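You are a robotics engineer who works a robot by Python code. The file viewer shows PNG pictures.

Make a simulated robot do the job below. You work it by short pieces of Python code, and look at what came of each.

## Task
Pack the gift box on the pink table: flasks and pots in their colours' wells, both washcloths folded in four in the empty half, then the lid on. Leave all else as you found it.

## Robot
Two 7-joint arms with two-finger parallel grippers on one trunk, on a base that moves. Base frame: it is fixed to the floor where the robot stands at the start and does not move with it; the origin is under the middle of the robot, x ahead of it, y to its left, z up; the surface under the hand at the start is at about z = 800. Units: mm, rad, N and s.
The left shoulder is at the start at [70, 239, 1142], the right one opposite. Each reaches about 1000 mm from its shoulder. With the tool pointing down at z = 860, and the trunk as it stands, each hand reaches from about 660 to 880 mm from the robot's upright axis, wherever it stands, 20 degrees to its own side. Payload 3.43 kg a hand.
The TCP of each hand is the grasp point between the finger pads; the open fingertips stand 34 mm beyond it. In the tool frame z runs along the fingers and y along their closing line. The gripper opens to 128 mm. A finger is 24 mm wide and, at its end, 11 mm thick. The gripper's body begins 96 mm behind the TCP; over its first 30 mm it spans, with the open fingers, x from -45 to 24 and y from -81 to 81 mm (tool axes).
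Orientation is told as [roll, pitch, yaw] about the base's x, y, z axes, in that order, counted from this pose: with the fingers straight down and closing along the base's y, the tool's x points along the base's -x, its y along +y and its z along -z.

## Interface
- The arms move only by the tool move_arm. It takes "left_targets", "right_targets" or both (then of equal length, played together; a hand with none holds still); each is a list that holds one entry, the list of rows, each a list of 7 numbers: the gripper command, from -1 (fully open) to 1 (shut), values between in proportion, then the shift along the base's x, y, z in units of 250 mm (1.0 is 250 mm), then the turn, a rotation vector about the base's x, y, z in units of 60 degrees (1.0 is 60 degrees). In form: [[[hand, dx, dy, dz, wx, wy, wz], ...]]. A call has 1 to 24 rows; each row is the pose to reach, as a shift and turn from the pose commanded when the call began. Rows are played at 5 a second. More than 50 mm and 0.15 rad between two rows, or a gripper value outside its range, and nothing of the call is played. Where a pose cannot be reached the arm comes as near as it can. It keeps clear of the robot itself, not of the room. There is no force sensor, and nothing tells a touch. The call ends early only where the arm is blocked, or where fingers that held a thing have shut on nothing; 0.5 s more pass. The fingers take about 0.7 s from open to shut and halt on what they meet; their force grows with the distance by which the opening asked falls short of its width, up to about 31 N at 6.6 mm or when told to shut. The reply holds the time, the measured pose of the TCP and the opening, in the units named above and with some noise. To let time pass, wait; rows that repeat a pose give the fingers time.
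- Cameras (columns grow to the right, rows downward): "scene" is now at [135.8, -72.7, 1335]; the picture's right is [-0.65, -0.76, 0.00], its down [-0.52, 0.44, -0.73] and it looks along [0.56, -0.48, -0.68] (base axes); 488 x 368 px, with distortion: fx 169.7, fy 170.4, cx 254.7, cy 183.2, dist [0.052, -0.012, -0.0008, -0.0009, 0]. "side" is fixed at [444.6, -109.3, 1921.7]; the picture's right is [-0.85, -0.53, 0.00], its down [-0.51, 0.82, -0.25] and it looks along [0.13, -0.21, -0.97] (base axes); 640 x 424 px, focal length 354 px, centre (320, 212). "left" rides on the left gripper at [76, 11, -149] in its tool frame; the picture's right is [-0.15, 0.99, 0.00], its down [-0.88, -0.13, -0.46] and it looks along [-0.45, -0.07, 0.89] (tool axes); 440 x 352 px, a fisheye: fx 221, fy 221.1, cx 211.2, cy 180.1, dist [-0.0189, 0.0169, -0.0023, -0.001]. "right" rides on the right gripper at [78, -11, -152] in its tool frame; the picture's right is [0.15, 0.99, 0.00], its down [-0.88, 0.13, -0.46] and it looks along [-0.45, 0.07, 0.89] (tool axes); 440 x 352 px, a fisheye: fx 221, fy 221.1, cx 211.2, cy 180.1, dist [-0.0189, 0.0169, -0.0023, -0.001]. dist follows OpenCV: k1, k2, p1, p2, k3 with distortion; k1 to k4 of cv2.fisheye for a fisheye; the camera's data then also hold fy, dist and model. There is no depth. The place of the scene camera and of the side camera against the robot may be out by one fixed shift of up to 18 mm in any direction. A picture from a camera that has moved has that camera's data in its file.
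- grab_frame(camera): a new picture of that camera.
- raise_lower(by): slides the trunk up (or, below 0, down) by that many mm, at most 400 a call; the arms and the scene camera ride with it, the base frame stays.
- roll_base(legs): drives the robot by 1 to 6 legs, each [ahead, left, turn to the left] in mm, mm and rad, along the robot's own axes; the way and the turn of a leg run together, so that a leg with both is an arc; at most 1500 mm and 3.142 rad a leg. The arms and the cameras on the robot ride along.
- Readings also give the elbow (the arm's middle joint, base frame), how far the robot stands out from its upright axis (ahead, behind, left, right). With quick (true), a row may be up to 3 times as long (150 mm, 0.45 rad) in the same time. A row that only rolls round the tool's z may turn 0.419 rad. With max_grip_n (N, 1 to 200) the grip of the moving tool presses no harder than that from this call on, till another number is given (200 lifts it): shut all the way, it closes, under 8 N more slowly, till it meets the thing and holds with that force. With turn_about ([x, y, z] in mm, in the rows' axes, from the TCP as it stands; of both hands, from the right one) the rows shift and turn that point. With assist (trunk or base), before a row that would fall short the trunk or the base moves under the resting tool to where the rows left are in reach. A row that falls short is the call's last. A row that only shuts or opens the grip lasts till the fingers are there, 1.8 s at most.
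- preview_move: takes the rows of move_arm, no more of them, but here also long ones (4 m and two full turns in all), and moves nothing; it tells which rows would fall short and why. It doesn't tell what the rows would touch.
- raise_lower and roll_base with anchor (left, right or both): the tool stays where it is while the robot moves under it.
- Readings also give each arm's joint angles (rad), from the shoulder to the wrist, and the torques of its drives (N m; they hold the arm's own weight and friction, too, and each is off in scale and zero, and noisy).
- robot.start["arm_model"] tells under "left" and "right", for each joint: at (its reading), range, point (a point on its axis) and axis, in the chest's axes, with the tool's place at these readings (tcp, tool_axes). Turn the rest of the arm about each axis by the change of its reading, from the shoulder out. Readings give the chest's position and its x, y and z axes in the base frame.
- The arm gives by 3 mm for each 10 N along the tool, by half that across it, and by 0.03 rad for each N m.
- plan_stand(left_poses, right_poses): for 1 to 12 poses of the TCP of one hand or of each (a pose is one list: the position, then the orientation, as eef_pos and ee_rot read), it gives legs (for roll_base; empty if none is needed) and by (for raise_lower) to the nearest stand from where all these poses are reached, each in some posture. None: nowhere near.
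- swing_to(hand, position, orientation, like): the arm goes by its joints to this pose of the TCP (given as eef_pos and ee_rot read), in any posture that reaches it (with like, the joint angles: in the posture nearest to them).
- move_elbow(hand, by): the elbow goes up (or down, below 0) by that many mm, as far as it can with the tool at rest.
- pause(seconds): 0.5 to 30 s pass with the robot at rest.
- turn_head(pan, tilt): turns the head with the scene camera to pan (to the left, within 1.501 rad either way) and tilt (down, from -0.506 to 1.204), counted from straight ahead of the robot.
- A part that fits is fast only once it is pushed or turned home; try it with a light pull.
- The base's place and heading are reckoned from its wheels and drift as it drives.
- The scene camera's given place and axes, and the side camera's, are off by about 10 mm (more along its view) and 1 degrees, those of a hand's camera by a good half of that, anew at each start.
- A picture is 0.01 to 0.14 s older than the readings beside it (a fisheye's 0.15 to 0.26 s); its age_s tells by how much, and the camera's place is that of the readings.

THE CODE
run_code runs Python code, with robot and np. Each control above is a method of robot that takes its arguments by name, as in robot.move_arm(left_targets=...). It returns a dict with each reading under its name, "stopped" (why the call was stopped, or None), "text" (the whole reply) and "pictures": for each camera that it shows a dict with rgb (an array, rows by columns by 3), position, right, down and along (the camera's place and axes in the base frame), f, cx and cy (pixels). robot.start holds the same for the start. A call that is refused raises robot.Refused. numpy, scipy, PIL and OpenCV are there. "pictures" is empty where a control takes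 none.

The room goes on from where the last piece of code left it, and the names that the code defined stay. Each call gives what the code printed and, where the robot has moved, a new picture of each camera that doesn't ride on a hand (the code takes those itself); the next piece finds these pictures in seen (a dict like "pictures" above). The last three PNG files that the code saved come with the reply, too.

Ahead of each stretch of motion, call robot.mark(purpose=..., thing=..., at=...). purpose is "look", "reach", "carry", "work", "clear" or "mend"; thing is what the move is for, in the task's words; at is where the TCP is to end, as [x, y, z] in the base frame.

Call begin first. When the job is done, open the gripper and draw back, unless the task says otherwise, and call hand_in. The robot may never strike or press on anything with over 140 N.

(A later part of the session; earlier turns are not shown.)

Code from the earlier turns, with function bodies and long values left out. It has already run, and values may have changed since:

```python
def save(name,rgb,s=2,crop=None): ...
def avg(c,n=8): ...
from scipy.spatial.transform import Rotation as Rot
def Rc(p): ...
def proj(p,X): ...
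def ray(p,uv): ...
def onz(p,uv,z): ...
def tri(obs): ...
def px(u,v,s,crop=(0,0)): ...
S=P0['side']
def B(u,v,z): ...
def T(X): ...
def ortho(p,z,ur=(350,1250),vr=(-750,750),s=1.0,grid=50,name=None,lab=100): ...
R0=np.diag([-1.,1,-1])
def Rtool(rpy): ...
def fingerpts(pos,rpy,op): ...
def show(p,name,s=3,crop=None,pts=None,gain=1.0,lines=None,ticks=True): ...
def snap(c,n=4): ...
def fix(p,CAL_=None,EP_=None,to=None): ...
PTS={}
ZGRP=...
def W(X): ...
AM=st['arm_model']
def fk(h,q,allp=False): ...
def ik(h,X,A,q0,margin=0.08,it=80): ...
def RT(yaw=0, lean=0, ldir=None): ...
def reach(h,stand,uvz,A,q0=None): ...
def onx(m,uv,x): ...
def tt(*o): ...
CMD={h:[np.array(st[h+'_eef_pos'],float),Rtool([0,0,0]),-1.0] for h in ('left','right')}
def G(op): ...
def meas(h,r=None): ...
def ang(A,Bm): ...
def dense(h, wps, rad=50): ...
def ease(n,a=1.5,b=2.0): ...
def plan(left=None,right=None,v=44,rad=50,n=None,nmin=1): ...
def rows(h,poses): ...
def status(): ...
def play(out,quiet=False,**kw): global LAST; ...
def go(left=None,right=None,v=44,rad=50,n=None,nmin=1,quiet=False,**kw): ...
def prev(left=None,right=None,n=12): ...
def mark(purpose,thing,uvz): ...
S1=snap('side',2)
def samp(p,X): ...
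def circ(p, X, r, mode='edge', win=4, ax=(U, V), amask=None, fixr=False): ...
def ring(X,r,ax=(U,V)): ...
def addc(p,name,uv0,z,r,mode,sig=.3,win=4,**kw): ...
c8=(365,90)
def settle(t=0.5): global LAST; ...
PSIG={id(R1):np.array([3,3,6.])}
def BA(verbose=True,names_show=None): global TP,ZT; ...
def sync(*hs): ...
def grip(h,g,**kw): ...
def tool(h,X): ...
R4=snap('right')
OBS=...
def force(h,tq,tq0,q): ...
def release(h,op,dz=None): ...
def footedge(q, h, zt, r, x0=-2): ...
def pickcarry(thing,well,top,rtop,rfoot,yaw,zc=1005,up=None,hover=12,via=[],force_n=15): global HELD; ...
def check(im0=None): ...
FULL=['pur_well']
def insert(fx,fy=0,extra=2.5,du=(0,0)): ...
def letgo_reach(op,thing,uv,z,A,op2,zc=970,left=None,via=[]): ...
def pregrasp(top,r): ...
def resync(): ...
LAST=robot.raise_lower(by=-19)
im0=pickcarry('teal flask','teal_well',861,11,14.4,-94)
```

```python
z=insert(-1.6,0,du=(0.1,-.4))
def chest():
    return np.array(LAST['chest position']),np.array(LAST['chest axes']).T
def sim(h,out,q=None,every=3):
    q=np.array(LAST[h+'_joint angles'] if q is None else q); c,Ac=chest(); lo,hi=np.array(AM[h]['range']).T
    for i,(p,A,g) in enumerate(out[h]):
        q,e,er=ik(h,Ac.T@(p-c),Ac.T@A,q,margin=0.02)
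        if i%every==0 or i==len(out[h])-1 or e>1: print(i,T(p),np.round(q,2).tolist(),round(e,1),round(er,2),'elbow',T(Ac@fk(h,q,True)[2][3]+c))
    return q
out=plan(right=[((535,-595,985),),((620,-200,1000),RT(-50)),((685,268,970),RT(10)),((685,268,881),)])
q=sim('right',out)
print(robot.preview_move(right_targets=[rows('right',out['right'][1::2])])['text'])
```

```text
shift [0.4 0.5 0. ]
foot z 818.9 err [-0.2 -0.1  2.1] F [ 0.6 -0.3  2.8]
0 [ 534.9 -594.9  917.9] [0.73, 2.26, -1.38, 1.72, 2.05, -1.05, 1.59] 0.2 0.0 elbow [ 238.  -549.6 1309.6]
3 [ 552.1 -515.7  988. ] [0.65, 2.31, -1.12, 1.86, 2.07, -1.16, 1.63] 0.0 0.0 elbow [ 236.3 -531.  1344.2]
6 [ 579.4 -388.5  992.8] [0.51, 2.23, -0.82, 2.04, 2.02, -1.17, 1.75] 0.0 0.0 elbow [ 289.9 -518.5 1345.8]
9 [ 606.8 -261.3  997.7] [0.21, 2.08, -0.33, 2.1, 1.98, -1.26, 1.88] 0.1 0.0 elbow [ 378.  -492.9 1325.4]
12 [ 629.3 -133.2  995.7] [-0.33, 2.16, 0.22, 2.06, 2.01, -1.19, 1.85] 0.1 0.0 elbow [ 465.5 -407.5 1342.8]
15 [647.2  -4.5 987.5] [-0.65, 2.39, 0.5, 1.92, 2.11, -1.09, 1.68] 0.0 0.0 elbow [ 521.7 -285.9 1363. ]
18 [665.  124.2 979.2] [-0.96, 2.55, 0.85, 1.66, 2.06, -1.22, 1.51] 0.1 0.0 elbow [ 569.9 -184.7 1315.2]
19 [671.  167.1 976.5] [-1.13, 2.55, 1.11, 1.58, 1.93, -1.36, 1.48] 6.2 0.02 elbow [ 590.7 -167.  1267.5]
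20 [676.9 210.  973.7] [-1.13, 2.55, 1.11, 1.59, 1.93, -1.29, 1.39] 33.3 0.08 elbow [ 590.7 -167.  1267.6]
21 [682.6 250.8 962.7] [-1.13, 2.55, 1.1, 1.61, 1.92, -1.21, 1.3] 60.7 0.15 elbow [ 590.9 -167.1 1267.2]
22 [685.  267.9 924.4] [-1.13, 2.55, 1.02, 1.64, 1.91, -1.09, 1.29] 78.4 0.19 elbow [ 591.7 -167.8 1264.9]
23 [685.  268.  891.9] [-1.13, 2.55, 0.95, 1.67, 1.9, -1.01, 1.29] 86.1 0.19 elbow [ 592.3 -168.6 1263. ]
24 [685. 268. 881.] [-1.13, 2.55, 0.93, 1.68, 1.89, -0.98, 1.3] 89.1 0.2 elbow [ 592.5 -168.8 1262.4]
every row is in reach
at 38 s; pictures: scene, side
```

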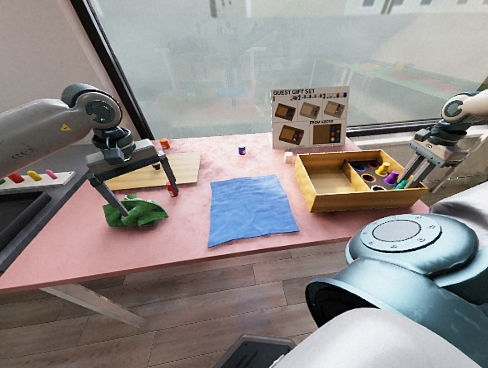

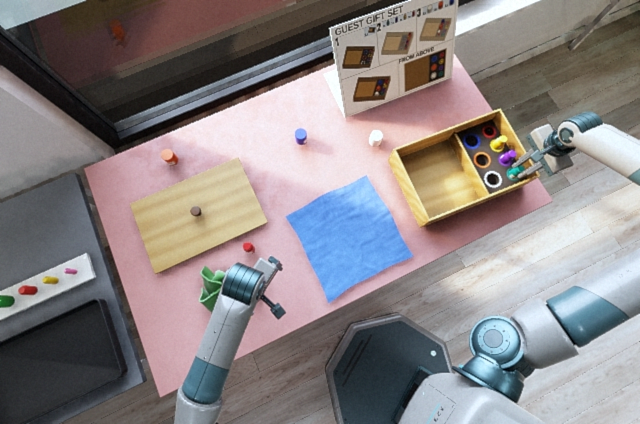

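```python
def rpy(A): return Rot.from_matrix(A@R0.T).as_euler('xyz').tolist()
c,Ac=chest(); rt=T(PTS['red_top']); print(rt)
qq,e,er=ik('right',Ac.T@(B(rt[0],rt[1],985)-c),Ac.T@RT(0),[1.5,0.3,-1.3,1.5,1.5,-1.7,1.3]); print(np.round(qq,2).tolist(),e,er,T(Ac@fk('right',qq,True)[2][3]+c))
q2,e,er=ik('right',Ac.T@(B(rt[0],rt[1],881)-c),Ac.T@RT(0),qq); print(np.round(q2,2).tolist(),e,er)
park=T([520,310,1000.]); print(park); sim('left',plan(left=[(park,)]))
FULL.append('teal_well'); mark('clear','teal flask',(535,-595,1000))
grip('right',G(34),quiet=True); sync(); t=T(CMD['right'][0])
go(left=[(park,)],right=[((t[0],t[1],985),),((580,-430,1005),RT(-70),G(50))],rad=40)
mark('reach','red flask',(rt[0],rt[1],881))
LAST=robot.swing_to(hand='right',position=B(rt[0],rt[1],985).tolist(),orientation=rpy(RT(0)),like=qq.tolist())
resync(); CMD['right'][1]=RT(0); status()
q=fix(snap('right')); X,r,e=circ(q,np.r_[PTS['red_top'][:2],861],11,'edge',5); print(T(X),r,e); show(q,'b.png',3,lines=[ring(X,r)])
L1=snap('left'); L1['tag']='L1'; show(fix(L1),'a.png',2.5,pts=list(PTS.values()))
```

```text
[684.6 268.7 862.2]
[1.59, 0.36, -1.32, 1.21, 1.5, -1.82, 1.41] 0.013971979779274097 3.120727163448561e-05 [ 598.9  -48.3 1140.3]
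[1.46, 0.38, -1.37, 1.25, 1.42, -1.69, 1.41] 0.23844737926416223 0.00023940868532771063
[ 274.8  539.4 1000. ]
0 [529.3 273.2 957.5] [1.58, 0.14, -1.39, 1.52, -1.57, 1.75, -1.76] 0.1 0.0 elbow [ 278.5  491.6 1132.5]
3 [444.5 361.9 971.6] [1.58, 0.42, -1.35, 1.79, -1.52, 1.79, -1.77] 0.0 0.0 elbow [ 195.1  577.8 1132.9]
6 [359.7 450.7 985.8] [1.58, 0.7, -1.3, 1.95, -1.46, 1.82, -1.87] 0.0 0.0 elbow [  91.6  637.4 1134.4]
9 [281.9 532.  998.8] [1.58, 0.95, -1.26, 2.01, -1.43, 1.86, -2.06] 0.0 0.0 elbow [ -12.9  664.9 1135.6]
10 [ 274.8  539.4 1000. ] [1.58, 0.97, -1.25, 2.02, -1.42, 1.86, -2.08] 0.1 0.0 elbow [ -22.3  666.  1135.7]
left uvz [ 274.1  540.  1000.5] err [-0.7  0.6  0.5] rot err 0.003 open 127.9 q [1.641, 0.986, -1.328, 2.023, -1.401, 1.824, -2.079] tq [22.41, -3.16, 10.73, -0.86, 0.29, -0.08, -0.39]
right uvz [ 579.9 -429.6 1004.4] err [-0.1  0.4 -0.6] rot err 0.007 open 51.1 q [0.581, 2.264, -0.897, 1.962, 2.051, -1.203, 1.604] tq [0.13, 19.42, 8.74, -2.69, 0.0, -0.22, -0.06]
clock 42.4 chest [2.4, -0.8, 1122.0] stopped None
left uvz [ 272.8  540.8 1000.6] err [0. 0. 0.] rot err 0.002 open 127.9 q [1.642, 0.991, -1.326, 2.035, -1.4, 1.822, -2.072] tq [22.42, -3.58, 11.03, -1.3, 0.3, 0.0, -0.25]
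right uvz [684.1 268.7 985.3] err [0. 0. 0.] rot err 0.004 open 51.1 q [1.569, 0.365, -1.265, 1.239, 1.47, -1.854, 1.422] tq [27.32, -0.09, 9.8, 2.86, 0.06, -0.22, -0.01]
clock 48.9 chest [5.0, 0.9, 1123.2] stopped None
[680.2 265.3 861. ] 13.891577147868832 0.4508980422454714
at 49 s; pictures: scene, side, b.png, a.png
```

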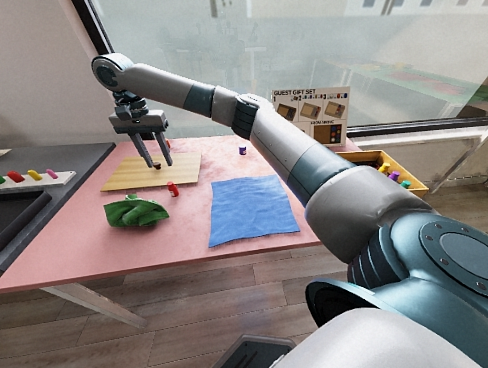

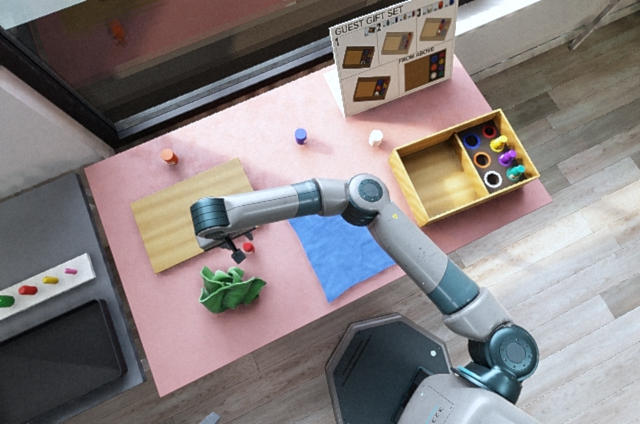

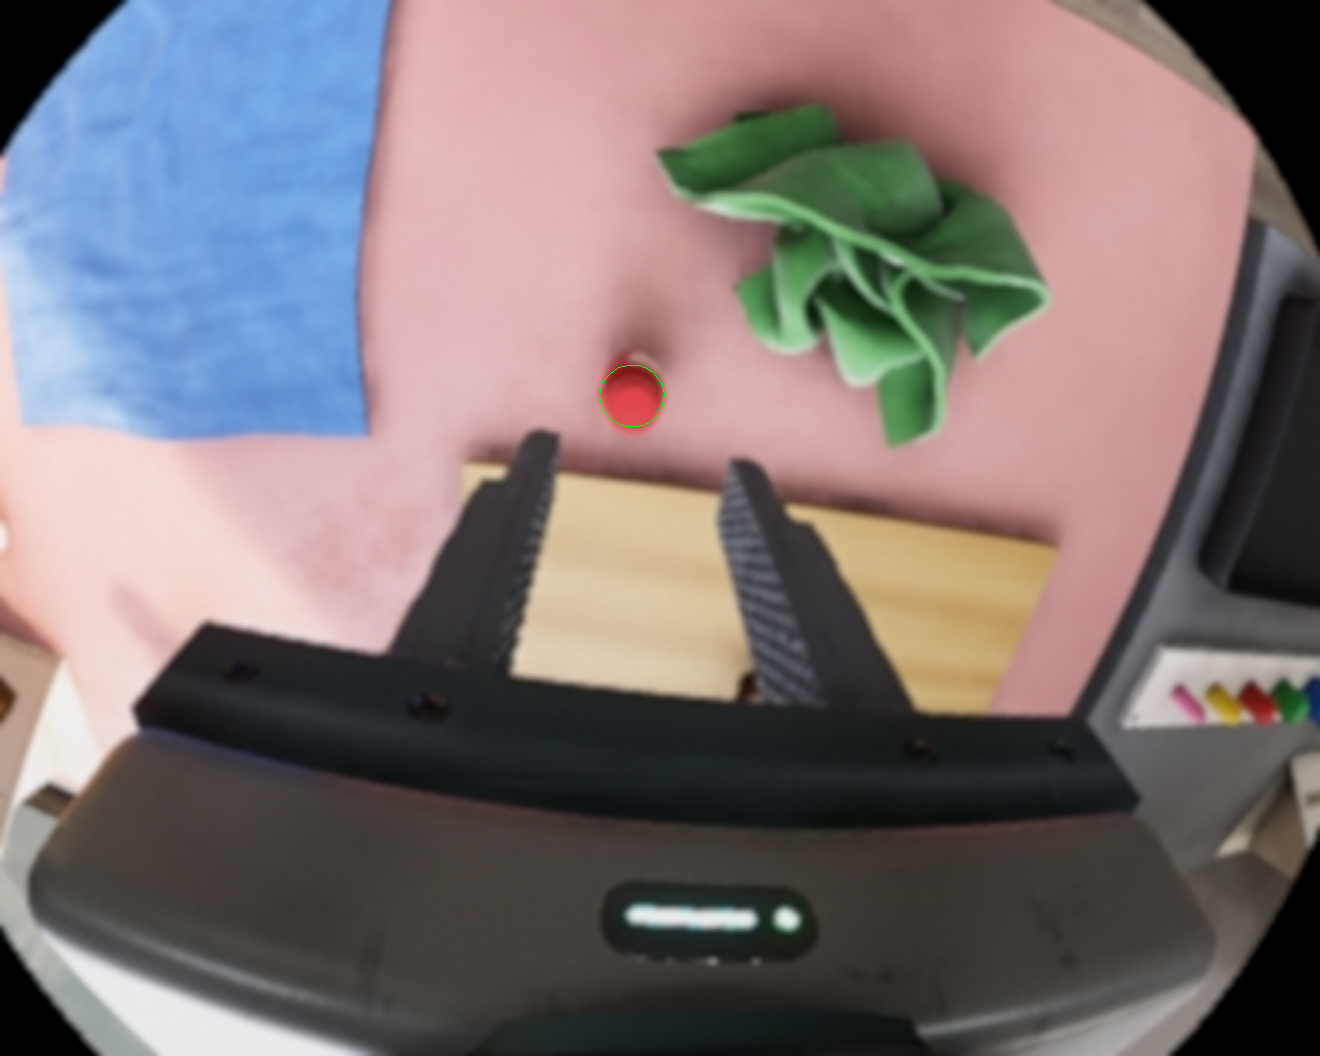

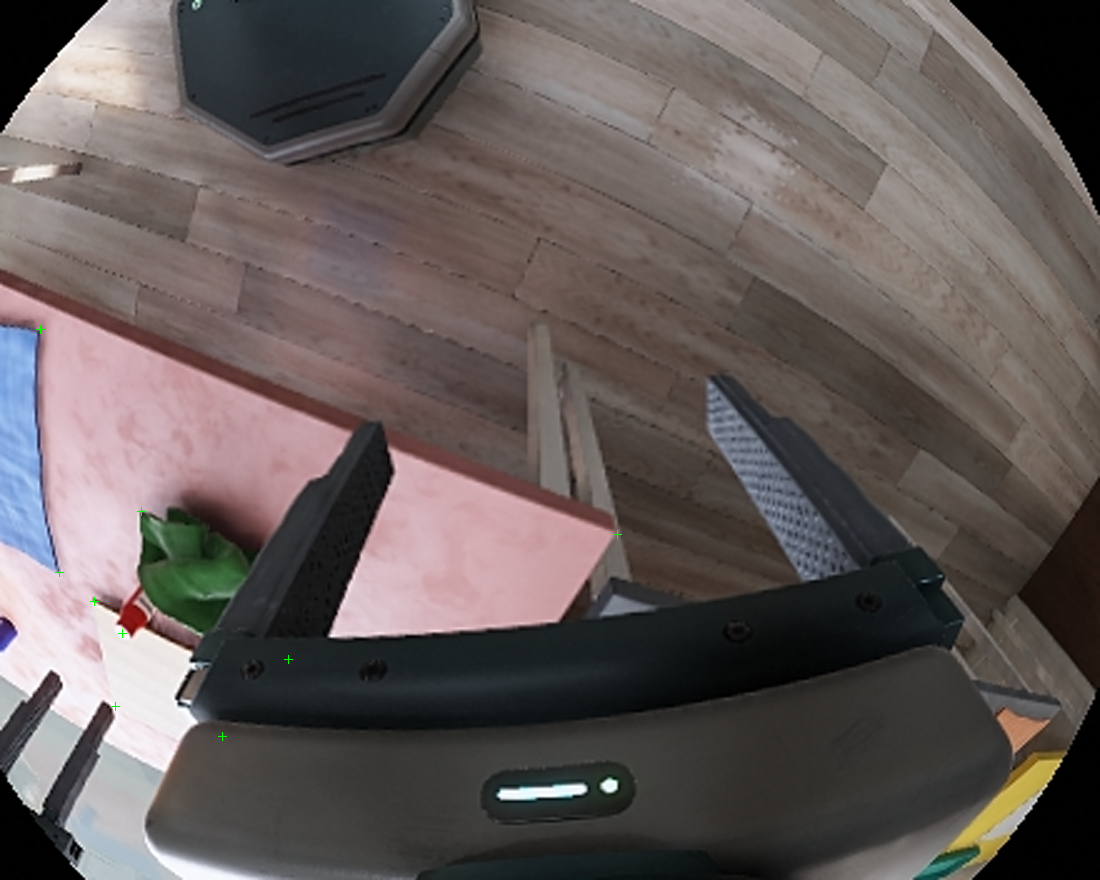

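```python
R8=snap('right'); R8['tag']='R8'; S8=snap('side'); C8=snap('scene')
X,r,e=circ(fix(R8),onz(fix(R8),px(632,409,3),861),11,'edge',2); print(T(X),r,e)
OBS+=[(R8,proj(fix(R8),X),'red_top',.4),(R8,px(368,436,3),'blue_fl',.5),(R8,px(463,463,3),'lid_nr',.5),(R8,px(657,152,3),'g1',.5),(R8,px(1256,135,3),'tab_nl',.6),(R8,px(22,424,3),'blue_fr',.6),
      (L1,px(39,329,2.5),'blue_nl',.6),(L1,px(58,573,2.5),'blue_fl',.6),(L1,px(616,530,2.5),'tab_nl',.7),(L1,px(140,511,2.5),'g1',.5),(L1,px(95,602,2.5),'lid_nr',.7),
      (R8,px(1060,548,3),'lid_nl',.5),(S,px(390,683,2.5),'lid_nl',.4)]
ZGRP['lid'].append('lid_nl'); PSIG[id(R8)]=1.0
BA(names_show=['red_top','blue_fl','blue_nl','blue_fr','blue_nr','lid_nr','lid_nl','lid_fr','knob_top','g1','red_well','blue_well','wh_well','or_well','white_top','bluepot_top'])
rt=T(onz(fix(R8),proj(fix(R8),PTS['red_top']),861)); rt=T(PTS['red_top'])
go(right=[((rt[0],rt[1],925),),((rt[0],rt[1],886),),((rt[0],rt[1],881.5),)],v=30)
X=pregrasp(861,11)
```

```text
[686.1 266.6 861. ] 10.571938063401177 0.2771082393902216
  res side  box_nl_top [ 1.5 -0.5]
  res right R3 box_fr_top [ 0.3 -1. ]
  res left L1 lid_nr [-1.4 -0.6]
cost 40.97558880625572 ZT 794.5675587792712 2.211711364162127 TP [  10.5   34.1   23.4 -104.5   28.2   51.3   24.7    6.4 -127.7] EP {0: array([0., 0., 0.])} [(None, array([-0.2, -0.3,  0.3])), (None, array([-0.7, -0.1,  0.2])), ('R1', array([ 0.7, -0.3, -1.2])), ('R3', array([ 0. ,  0.3, -0.3])), ('R4', array([ 0.5, -0.1, -0.1])), ('R8', array([ 0.6,  0.6, -0.4])), ('L1', array([0.1, 0.1, 0. ]))]
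scene [ 6.6  7.1  4.5 -6.1  9.7 -1.7] [3.1 4.1 1.5 5.6 3.3 1.9]
side [-2.3 -2.1  5.8  1.8 -1.3  3.6] [3.8 4.8 2.  4.  3.  1.3]
left [ -6.9  -2.8 -13.3  -9.7   0.7  -1.3] [0.3 0.8 1.2 3.5 1.7 1.5]
right [ -2.6   7.4  -0.1 -15.7  -4.7  -2.5] [0.4 0.7 1.1 2.3 1.6 1.2]
red_top [685.7 267.7 861.7] [1.3 0.9 2.8]
blue_fl [733.7 124.6 802.3] [1.1 1.5 2.7]
blue_nl [429.  116.3 798.7] [1.  0.9 1.9]
blue_fr [ 747.4 -177.3  802.6] [0.7 0.9 1.7]
blue_nr [ 442.1 -183.9  803.4] [0.9 1.  2.7]
lid_nr [741.5 183.3 808.5] [1.3 1.4 3. ]
lid_nl [739.5 560.8 808.5] [2.2 1.7 3. ]
lid_fr [986.  183.6 808.5] [2.3 1.7 3. ]
knob_top [868.2 374.9 828.7] [3.3 1.5 5.6]
g1 [566.3 261.9 804.2] [0.9 0.8 2.1]
red_well [ 697.2 -606.3  839.9] [0.6 0.7 1.5]
blue_well [ 692.9 -535.6  839.9] [0.5 0.6 1.4]
wh_well [ 548.8 -526.4  839.9] [0.6 0.5 1.5]
or_well [ 620.9 -531.   839.9] [0.5 0.5 1.5]
white_top [ 845.2 -261.1  843.9] [1.  0.6 2. ]
bluepot_top [960.5 -34.9 842.1] [1.2 0.9 1.8]
left uvz [ 272.8  540.8 1000.6] err [0. 0. 0.] rot err 0.002 open 127.9 q [1.658, 0.991, -1.342, 2.033, -1.391, 1.817, -2.073] tq [21.04, -3.8, 10.72, -2.31, 0.17, -0.04, -0.35]
right uvz [685.9 267.6 881.2] err [ 0.2 -0.  -0.3] rot err 0.005 open 51.1 q [1.47, 0.394, -1.382, 1.274, 1.44, -1.682, 1.426] tq [27.5, -0.18, 10.08, 2.86, -0.08, -0.12, -0.07]
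clock 50.5 chest [5.1, 1.0, 1120.9] stopped None
top [ 0.4  0.6 20.2] [685.3 268.2 861. ] 11.012418694021871 0.19341182082363395
at 51 s; pictures: scene, side, b.png
```

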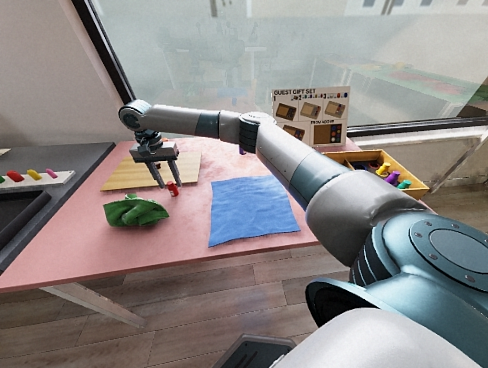

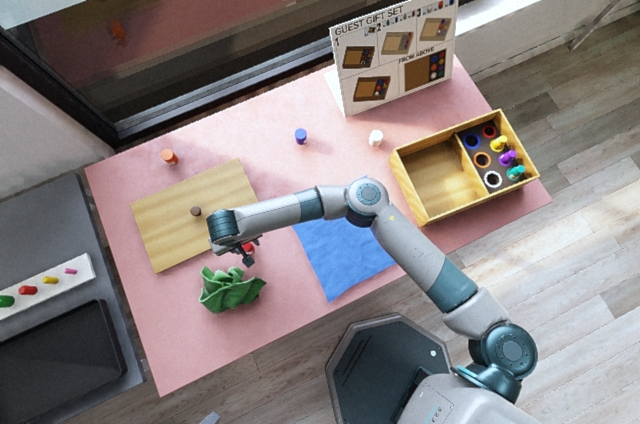

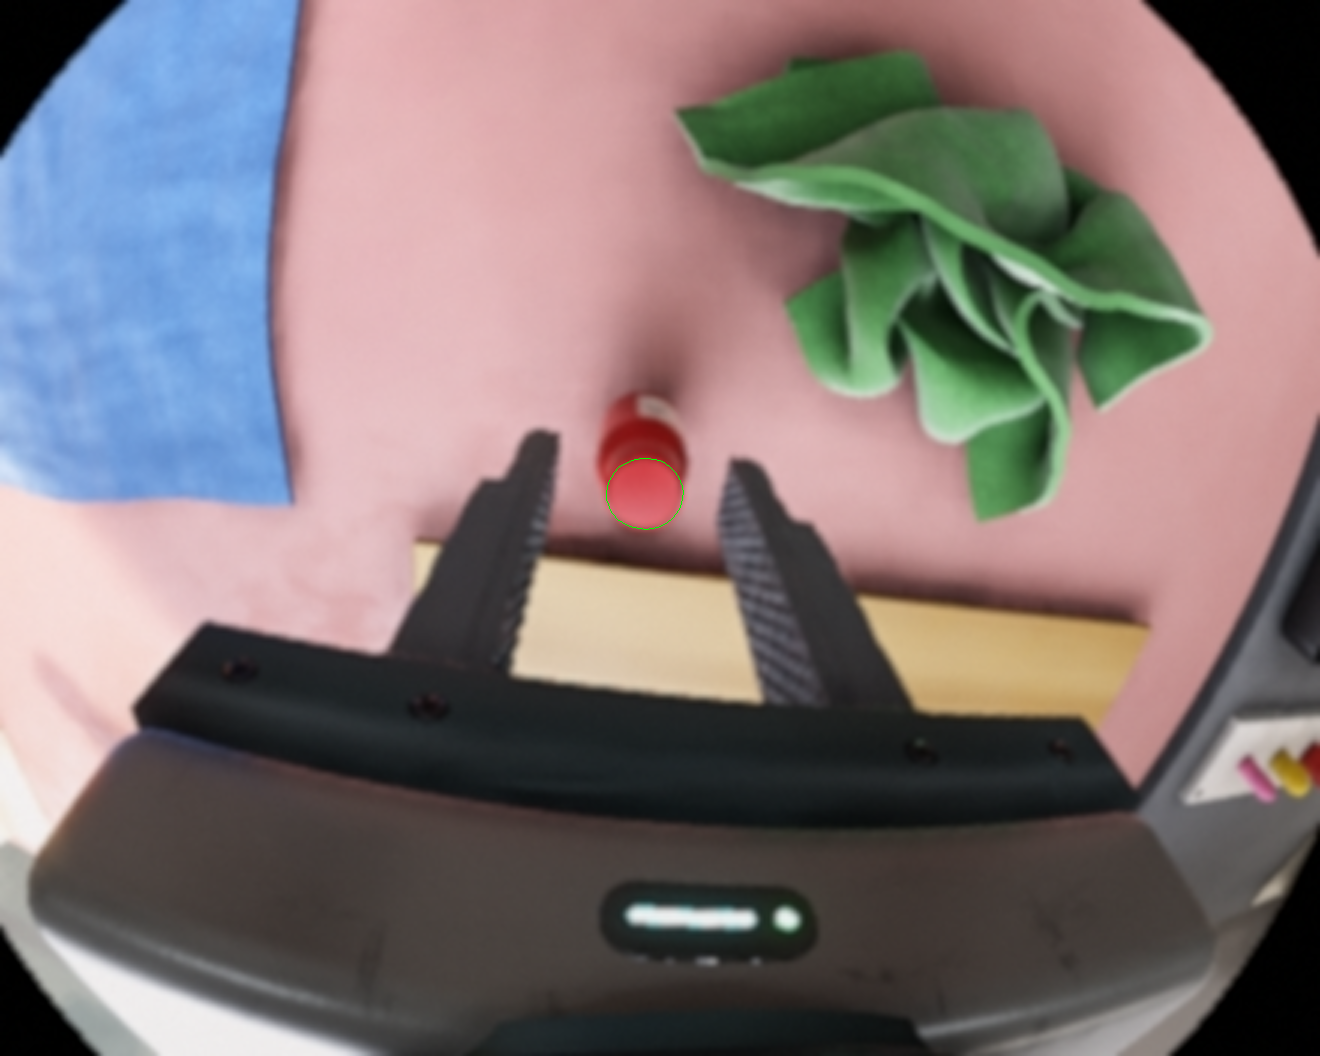

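```python
R9=snap('right',8); R9['tag']='R9'
out=plan(right=[((686,268,995),),((697,-606,995),RT(-94)),((697,-606,905),)]); q=sim('right',out,every=4)
im0=pickcarry('red flask','red_well',861,11,14.4,-94,zc=998,up=985)
pic=check(im0)
```

```text
0 [685.7 267.7 895.7] [1.49, 0.39, -1.38, 1.26, 1.45, -1.7, 1.42] 0.2 0.0 elbow [ 602.1  -57.8 1093.6]
4 [687.1 177.4 995. ] [1.59, 0.58, -1.3, 1.47, 1.56, -1.85, 1.62] 0.0 0.0 elbow [ 614.9 -139.9 1139.3]
8 [689.3   6.5 995. ] [1.56, 0.97, -1.26, 1.76, 1.63, -1.87, 1.86] 0.0 0.0 elbow [ 592.4 -301.4 1130.2]
12 [ 691.4 -164.4  995. ] [1.54, 1.33, -1.23, 1.85, 1.65, -1.87, 1.91] 0.0 0.0 elbow [ 517.  -435.7 1129.6]
16 [ 693.6 -335.3  995. ] [1.52, 1.61, -1.23, 1.74, 1.63, -1.86, 1.83] 0.0 0.0 elbow [ 426.2 -517.9 1133.4]
20 [ 695.7 -506.2  995. ] [1.52, 1.75, -1.23, 1.42, 1.54, -1.86, 1.68] 0.0 0.0 elbow [ 373.7 -548.  1136.6]
24 [ 697.  -606.   915.7] [1.47, 1.78, -1.43, 1.16, 1.57, -1.62, 1.58] 0.0 0.0 elbow [ 363.5 -552.9 1133.6]
25 [ 697. -606.  905.] [1.47, 1.79, -1.46, 1.16, 1.59, -1.59, 1.58] 0.2 0.0 elbow [ 363.  -553.1 1133. ]
opening 24.6 [686.3 267.7 881.1]
top [-1.9 -0.  20.1] 10.875261827952341 0.11846628723538866 foot -2.1433083799229986
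left uvz [ 273.8  539.1 1001.2] err [ 1.1 -1.7  0.6] rot err 0.003 open 127.9 q [1.662, 0.99, -1.353, 2.025, -1.393, 1.812, -2.08] tq [21.42, -4.37, 9.86, -1.33, 0.32, -0.11, -0.4]
right uvz [ 696.5 -605.1  937.4] err [-0.8 -0.7 -0. ] rot err 0.000 open 24.2 q [1.59, 1.787, -1.419, 1.183, 1.503, -1.724, 1.595] tq [1.58, -1.45, 10.23, 2.61, 0.01, -0.27, 0.0]
clock 59.5 chest [2.6, -1.5, 1121.1] stopped None
top [-1.6 -0.  20.1] 11.191256685642601 0.4810184298638588 foot -1.366761115663126 well in tool [-1.1  0.8 97.5]
   wh_well [-0.9  0.   0. ] 24.5 0.06
   or_well [-0.8  0.1  0. ] 24.5 0.04
   blue_well [-0.8  0.   0. ] 24.4 0.05
at 60 s; pictures: scene, side, a.png, b.png
```

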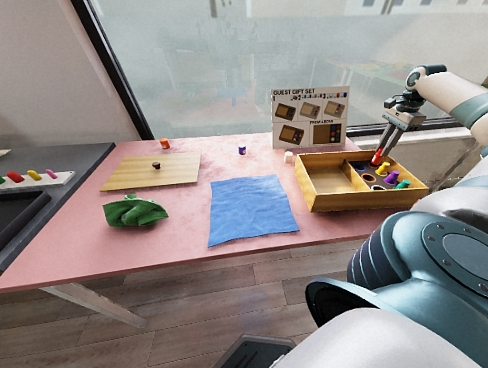

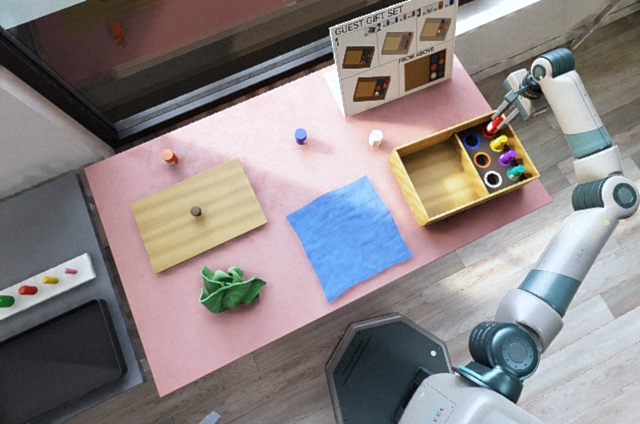

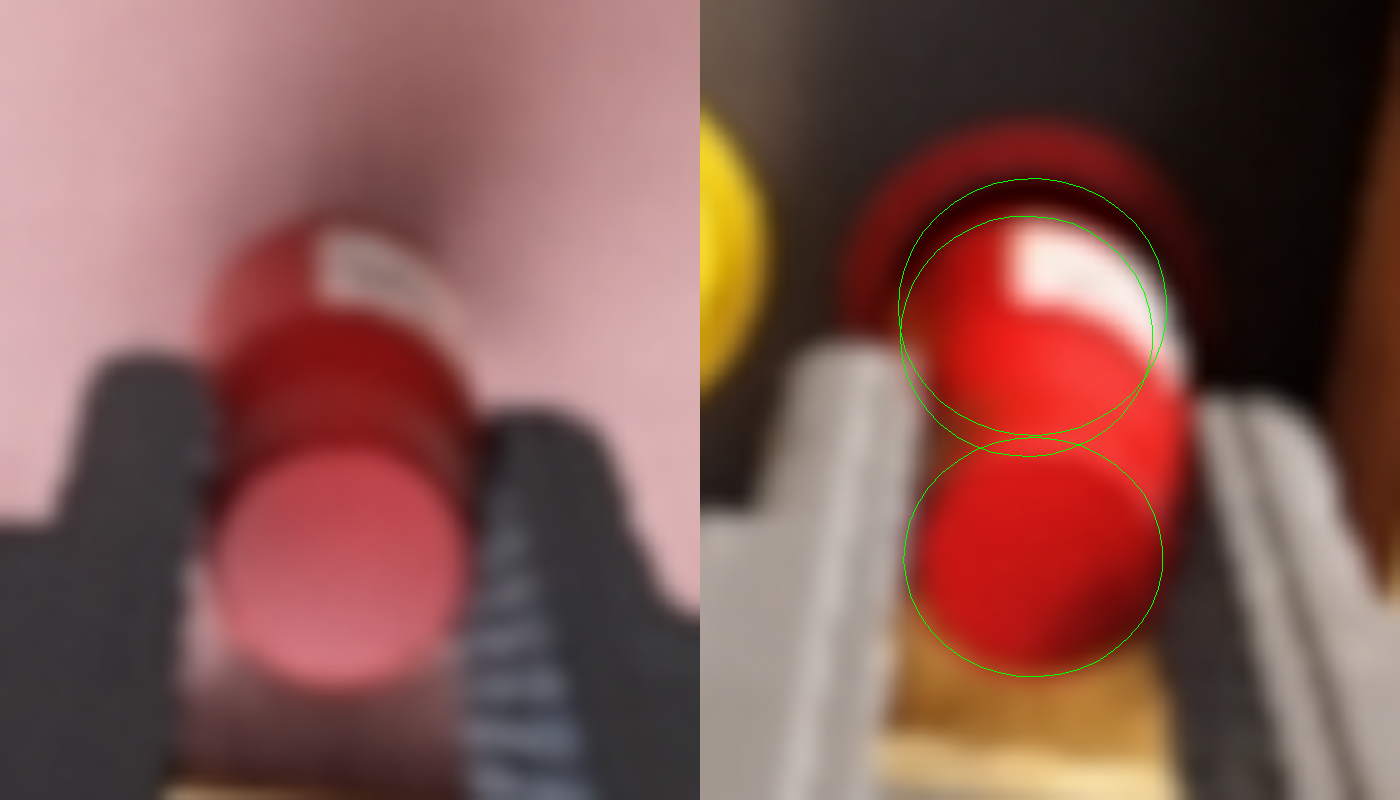

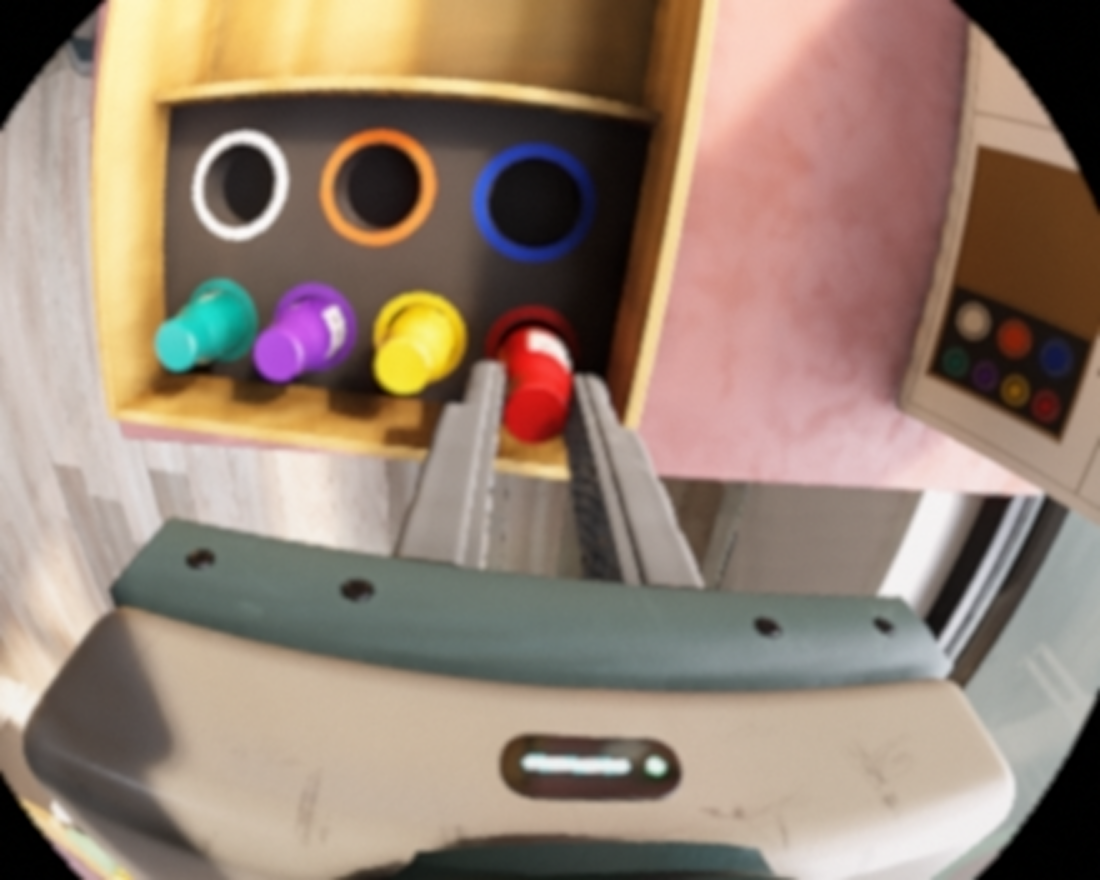

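```python
Ra=pic; Ra['tag']='Ra'
z=insert(-1.4,0.3,du=(-.8,0))
qa=fix(Ra); q4=fix(R4)
print('divider near',tt((qa,px(160,96,2.5)),(q4,px(460,86,3)),(fix(S1),px(995,833,8,c8))))
print('divider far',tt((qa,px(655,115,2.5)),(q4,px(1045,246,3)),(fix(S1),px(715,343,8,c8))))
for n in ['box_nl_top','box_fl_top','box_fr_top','box_nr_top']: print(n,T(PTS[n]))
ortho(fix(S8 if False else S1),892.5,(470,790),(-680,-220),3,50,'a.png',50)
ortho(qa,892.5,(470,790),(-680,-380),3,50,'b.png',50);
```

```text
shift [-0.3  0.2  0. ]
foot z 819.3 err [0.3 0.9 2.5] F [0.1 0.9 7.2]
divider near (array([ 509.2, -477.9,  857.6]), [[-0.9, 0.9], [1.4, -0.5], [-0.0, 0.2]])
divider far (array([ 739.3, -490.6,  853.3]), [[-0.4, 0.0], [0.3, 0.2], [-0.1, 0.0]])
box_nl_top [ 514.3 -250.   892.1]
box_fl_top [ 762.4 -266.9  892.1]
box_fr_top [ 738.  -647.1  892.1]
box_nr_top [ 489.7 -632.   892.1]
at 61 s; pictures: scene, side, a.png, b.png
```

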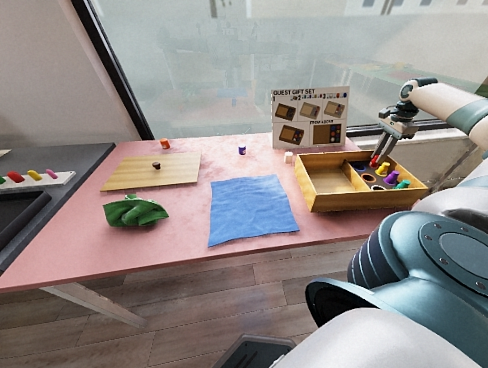

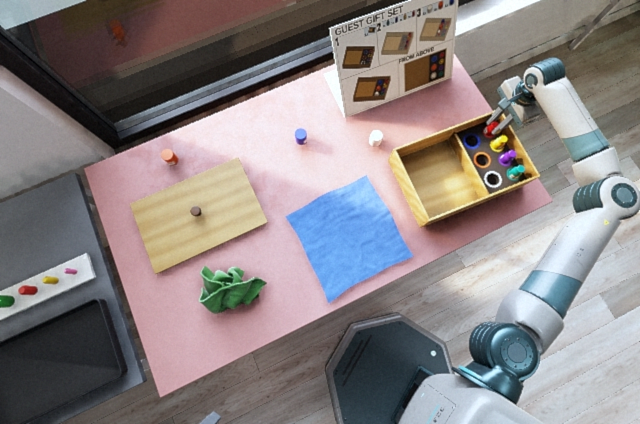

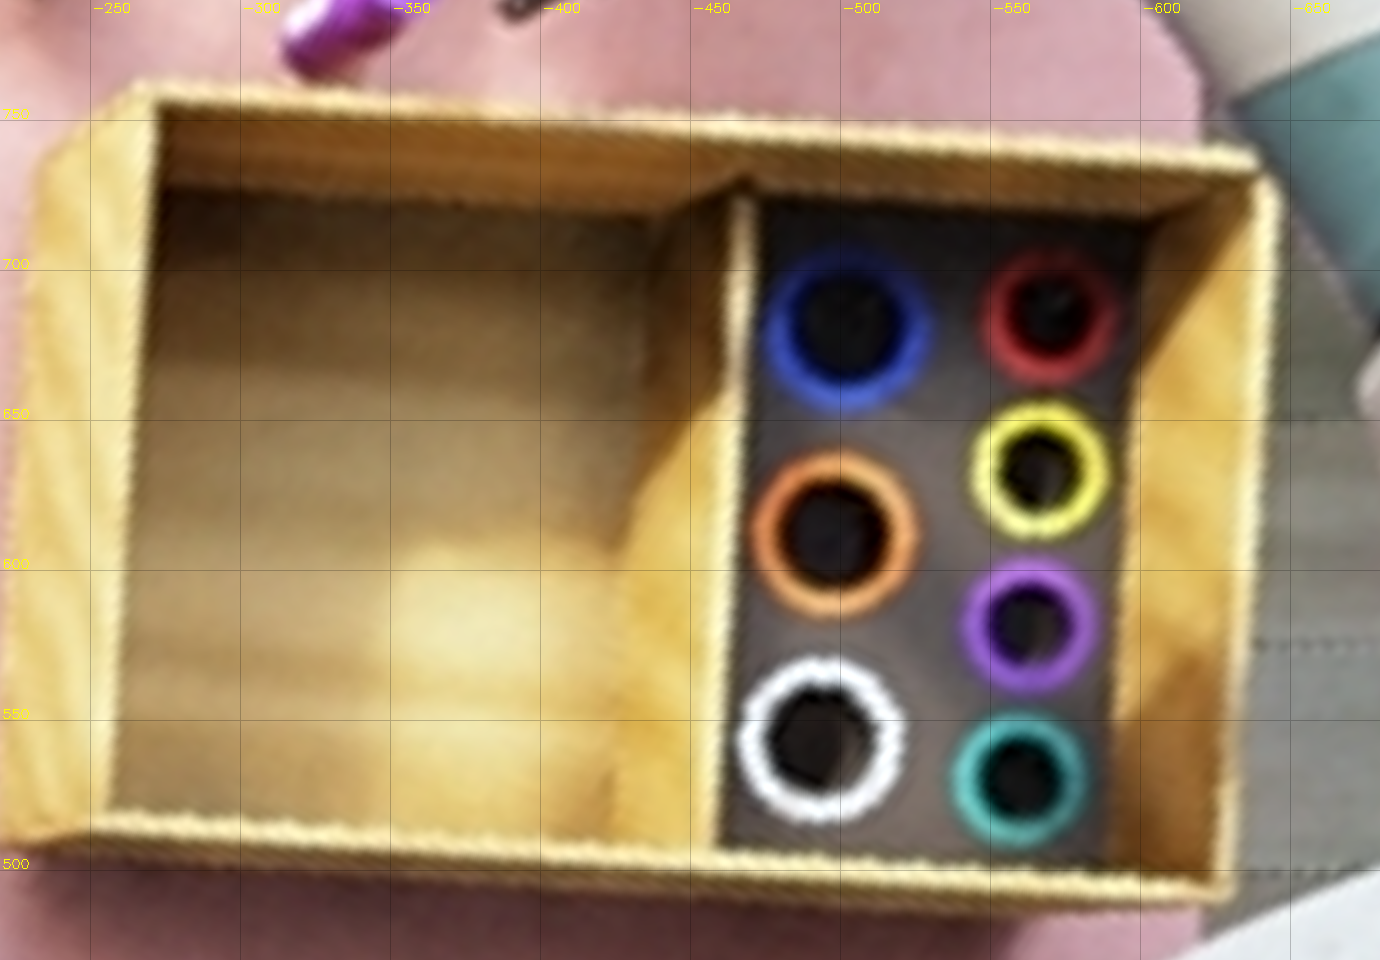

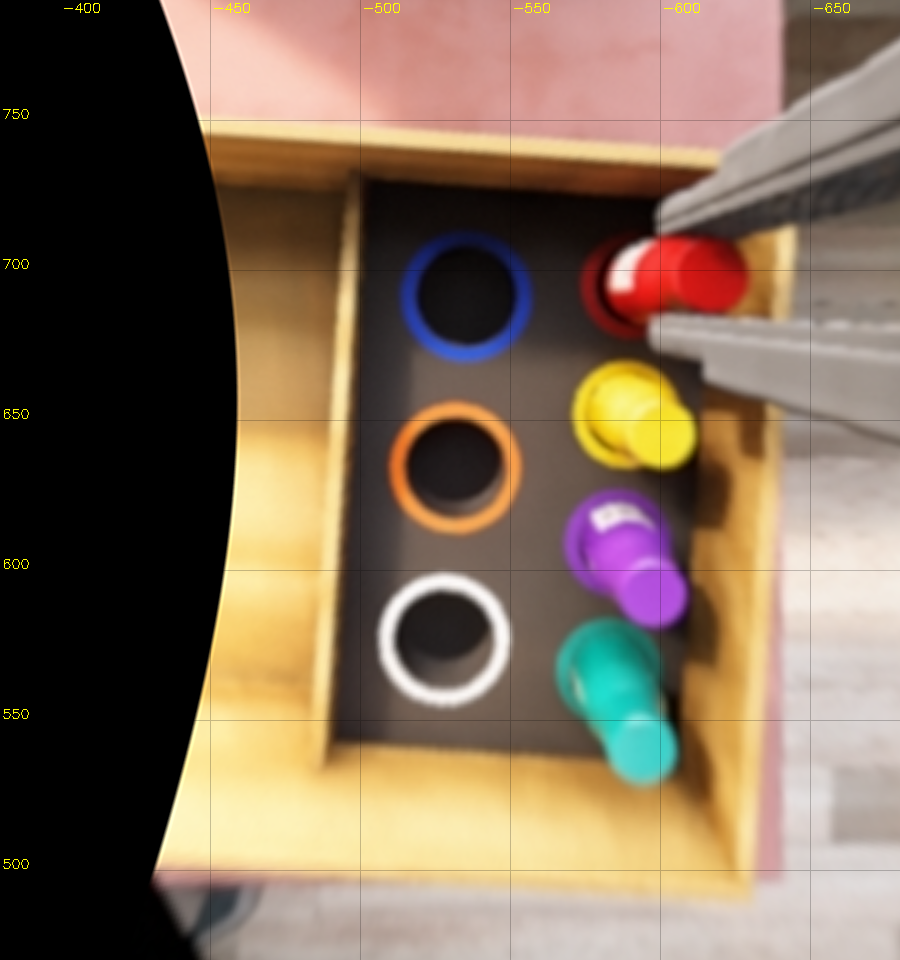

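```python
wt=T(PTS['white_top'])
letgo_reach(34,'white pot',wt,862,RT(-80),64,zc=965)
X=pregrasp(843.5,19.7)
c,Ac=chest(); bt=T(PTS['bluepot_top'])
for ln_ in (0,5,8,12):
  for z in (862,960,985):
    qq,e,er=ik('right',Ac.T@(B(bt[0],bt[1],z)-c),Ac.T@RT(-30,ln_,5),LAST['right_joint angles'],margin=.03); print(ln_,z,np.round(qq,2).tolist(),round(e,1))
```

```text
left uvz [ 273.6  539.5 1001.2] err [ 0.9 -1.4  0.6] rot err 0.003 open 127.9 q [1.648, 0.991, -1.339, 2.032, -1.398, 1.817, -2.075] tq [21.2, -2.72, 9.65, -0.96, 0.11, -0.24, -0.25]
right uvz [ 845.5 -261.   861.9] err [ 0.3  0.1 -0.1] rot err 0.004 open 64.0 q [1.428, 1.244, -1.426, 1.239, 1.524, -1.564, 1.95] tq [16.81, 3.57, 9.84, 2.25, 0.09, -0.07, -0.03]
clock 64.9 chest [4.0, -0.9, 1123.4] stopped None
top [-0.  -0.9 18.4] [ 844.6 -261.2  843.5] 19.694408753576266 0.2942908457682903
0 862 [1.51, 0.56, -1.45, 0.36, 1.47, -1.54, 0.89] 15.9
0 960 [1.65, 0.55, -1.41, 0.36, 1.4, -1.68, 0.89] 17.9
0 985 [1.68, 0.55, -1.41, 0.36, 1.39, -1.71, 0.89] 20.0
5 862 [1.51, 0.55, -1.44, 0.35, 1.44, -1.47, 0.89] 0.1
5 960 [1.66, 0.49, -1.43, 0.23, 1.4, -1.6, 0.82] 0.2
5 985 [1.69, 0.47, -1.43, 0.17, 1.39, -1.62, 0.79] 1.7
8 862 [1.49, 0.64, -1.44, 0.57, 1.41, -1.44, 1.02] 0.1
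8 960 [1.63, 0.63, -1.42, 0.54, 1.39, -1.58, 0.99] 0.1
8 985 [1.67, 0.61, -1.42, 0.5, 1.38, -1.61, 0.97] 0.2
12 862 [1.48, 0.72, -1.44, 0.75, 1.37, -1.38, 1.12] 0.3
12 960 [1.62, 0.71, -1.42, 0.73, 1.36, -1.53, 1.09] 0.0
12 985 [1.65, 0.69, -1.41, 0.7, 1.35, -1.57, 1.08] 0.0
at 65 s; pictures: scene, side, b.png
```

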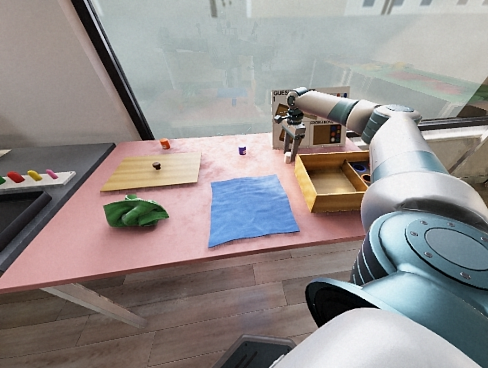

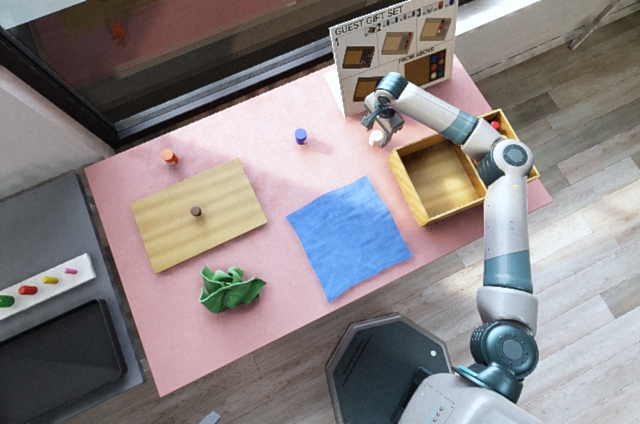

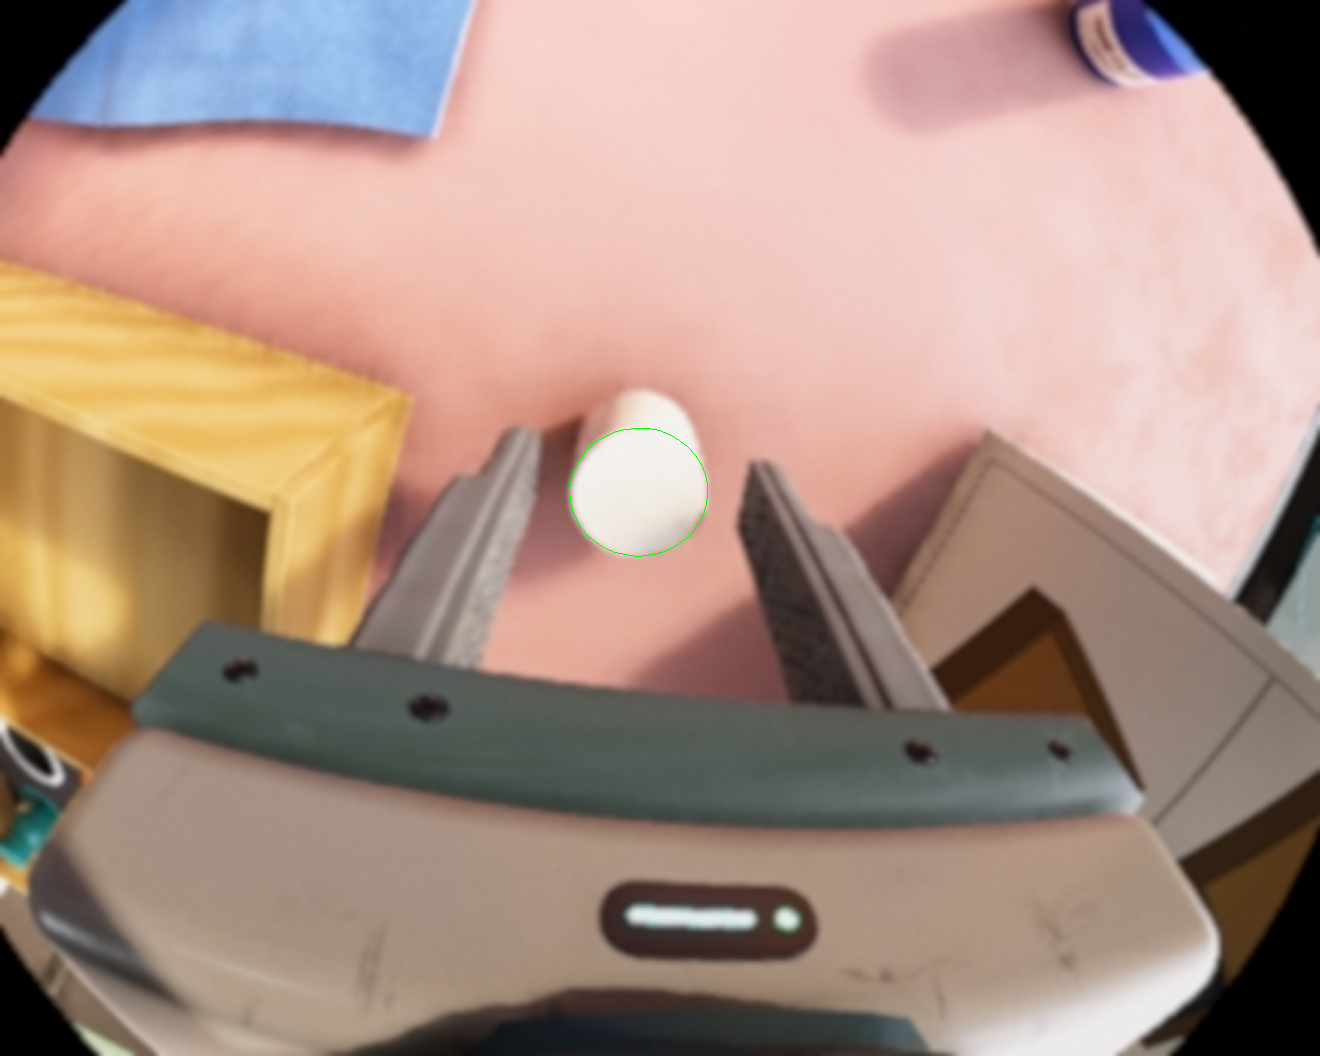

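```python
im0=pickcarry('white pot','wh_well',843.5,19.7,19.4,-94,zc=992)
pic=check(im0)
```

```text
opening 39.0 [ 845.4 -261.   862. ]
top [-0.7  0.8 18.5] 19.7674398309383 0.36664240343960114 foot -0.671874029275341
left uvz [ 273.7  539.2 1001.2] err [ 0.9 -1.7  0.6] rot err 0.003 open 127.9 q [1.651, 0.988, -1.34, 2.025, -1.398, 1.817, -2.079] tq [22.44, -2.92, 10.09, -1.72, 0.29, -0.13, -0.31]
right uvz [ 548.7 -526.   918.1] err [-0.1 -0.3 -0.2] rot err 0.003 open 39.0 q [1.431, 2.149, -1.438, 1.874, 1.649, -1.56, 1.934] tq [-4.47, 2.78, 10.8, 0.55, -0.1, -0.13, 0.01]
clock 69.7 chest [2.0, -1.0, 1122.3] stopped None
top [-1.1  0.3 18.5] 19.925495845485184 0.26409854218727746 foot 1.8530366817427306 well in tool [-0.5  0.3 78.2]
   or_well [-1.7  0.6  0. ] 24.1 0.11
   blue_well [-2.8  0.6  0. ] 24.0 0.06
at 70 s; pictures: scene, side, a.png, b.png
```

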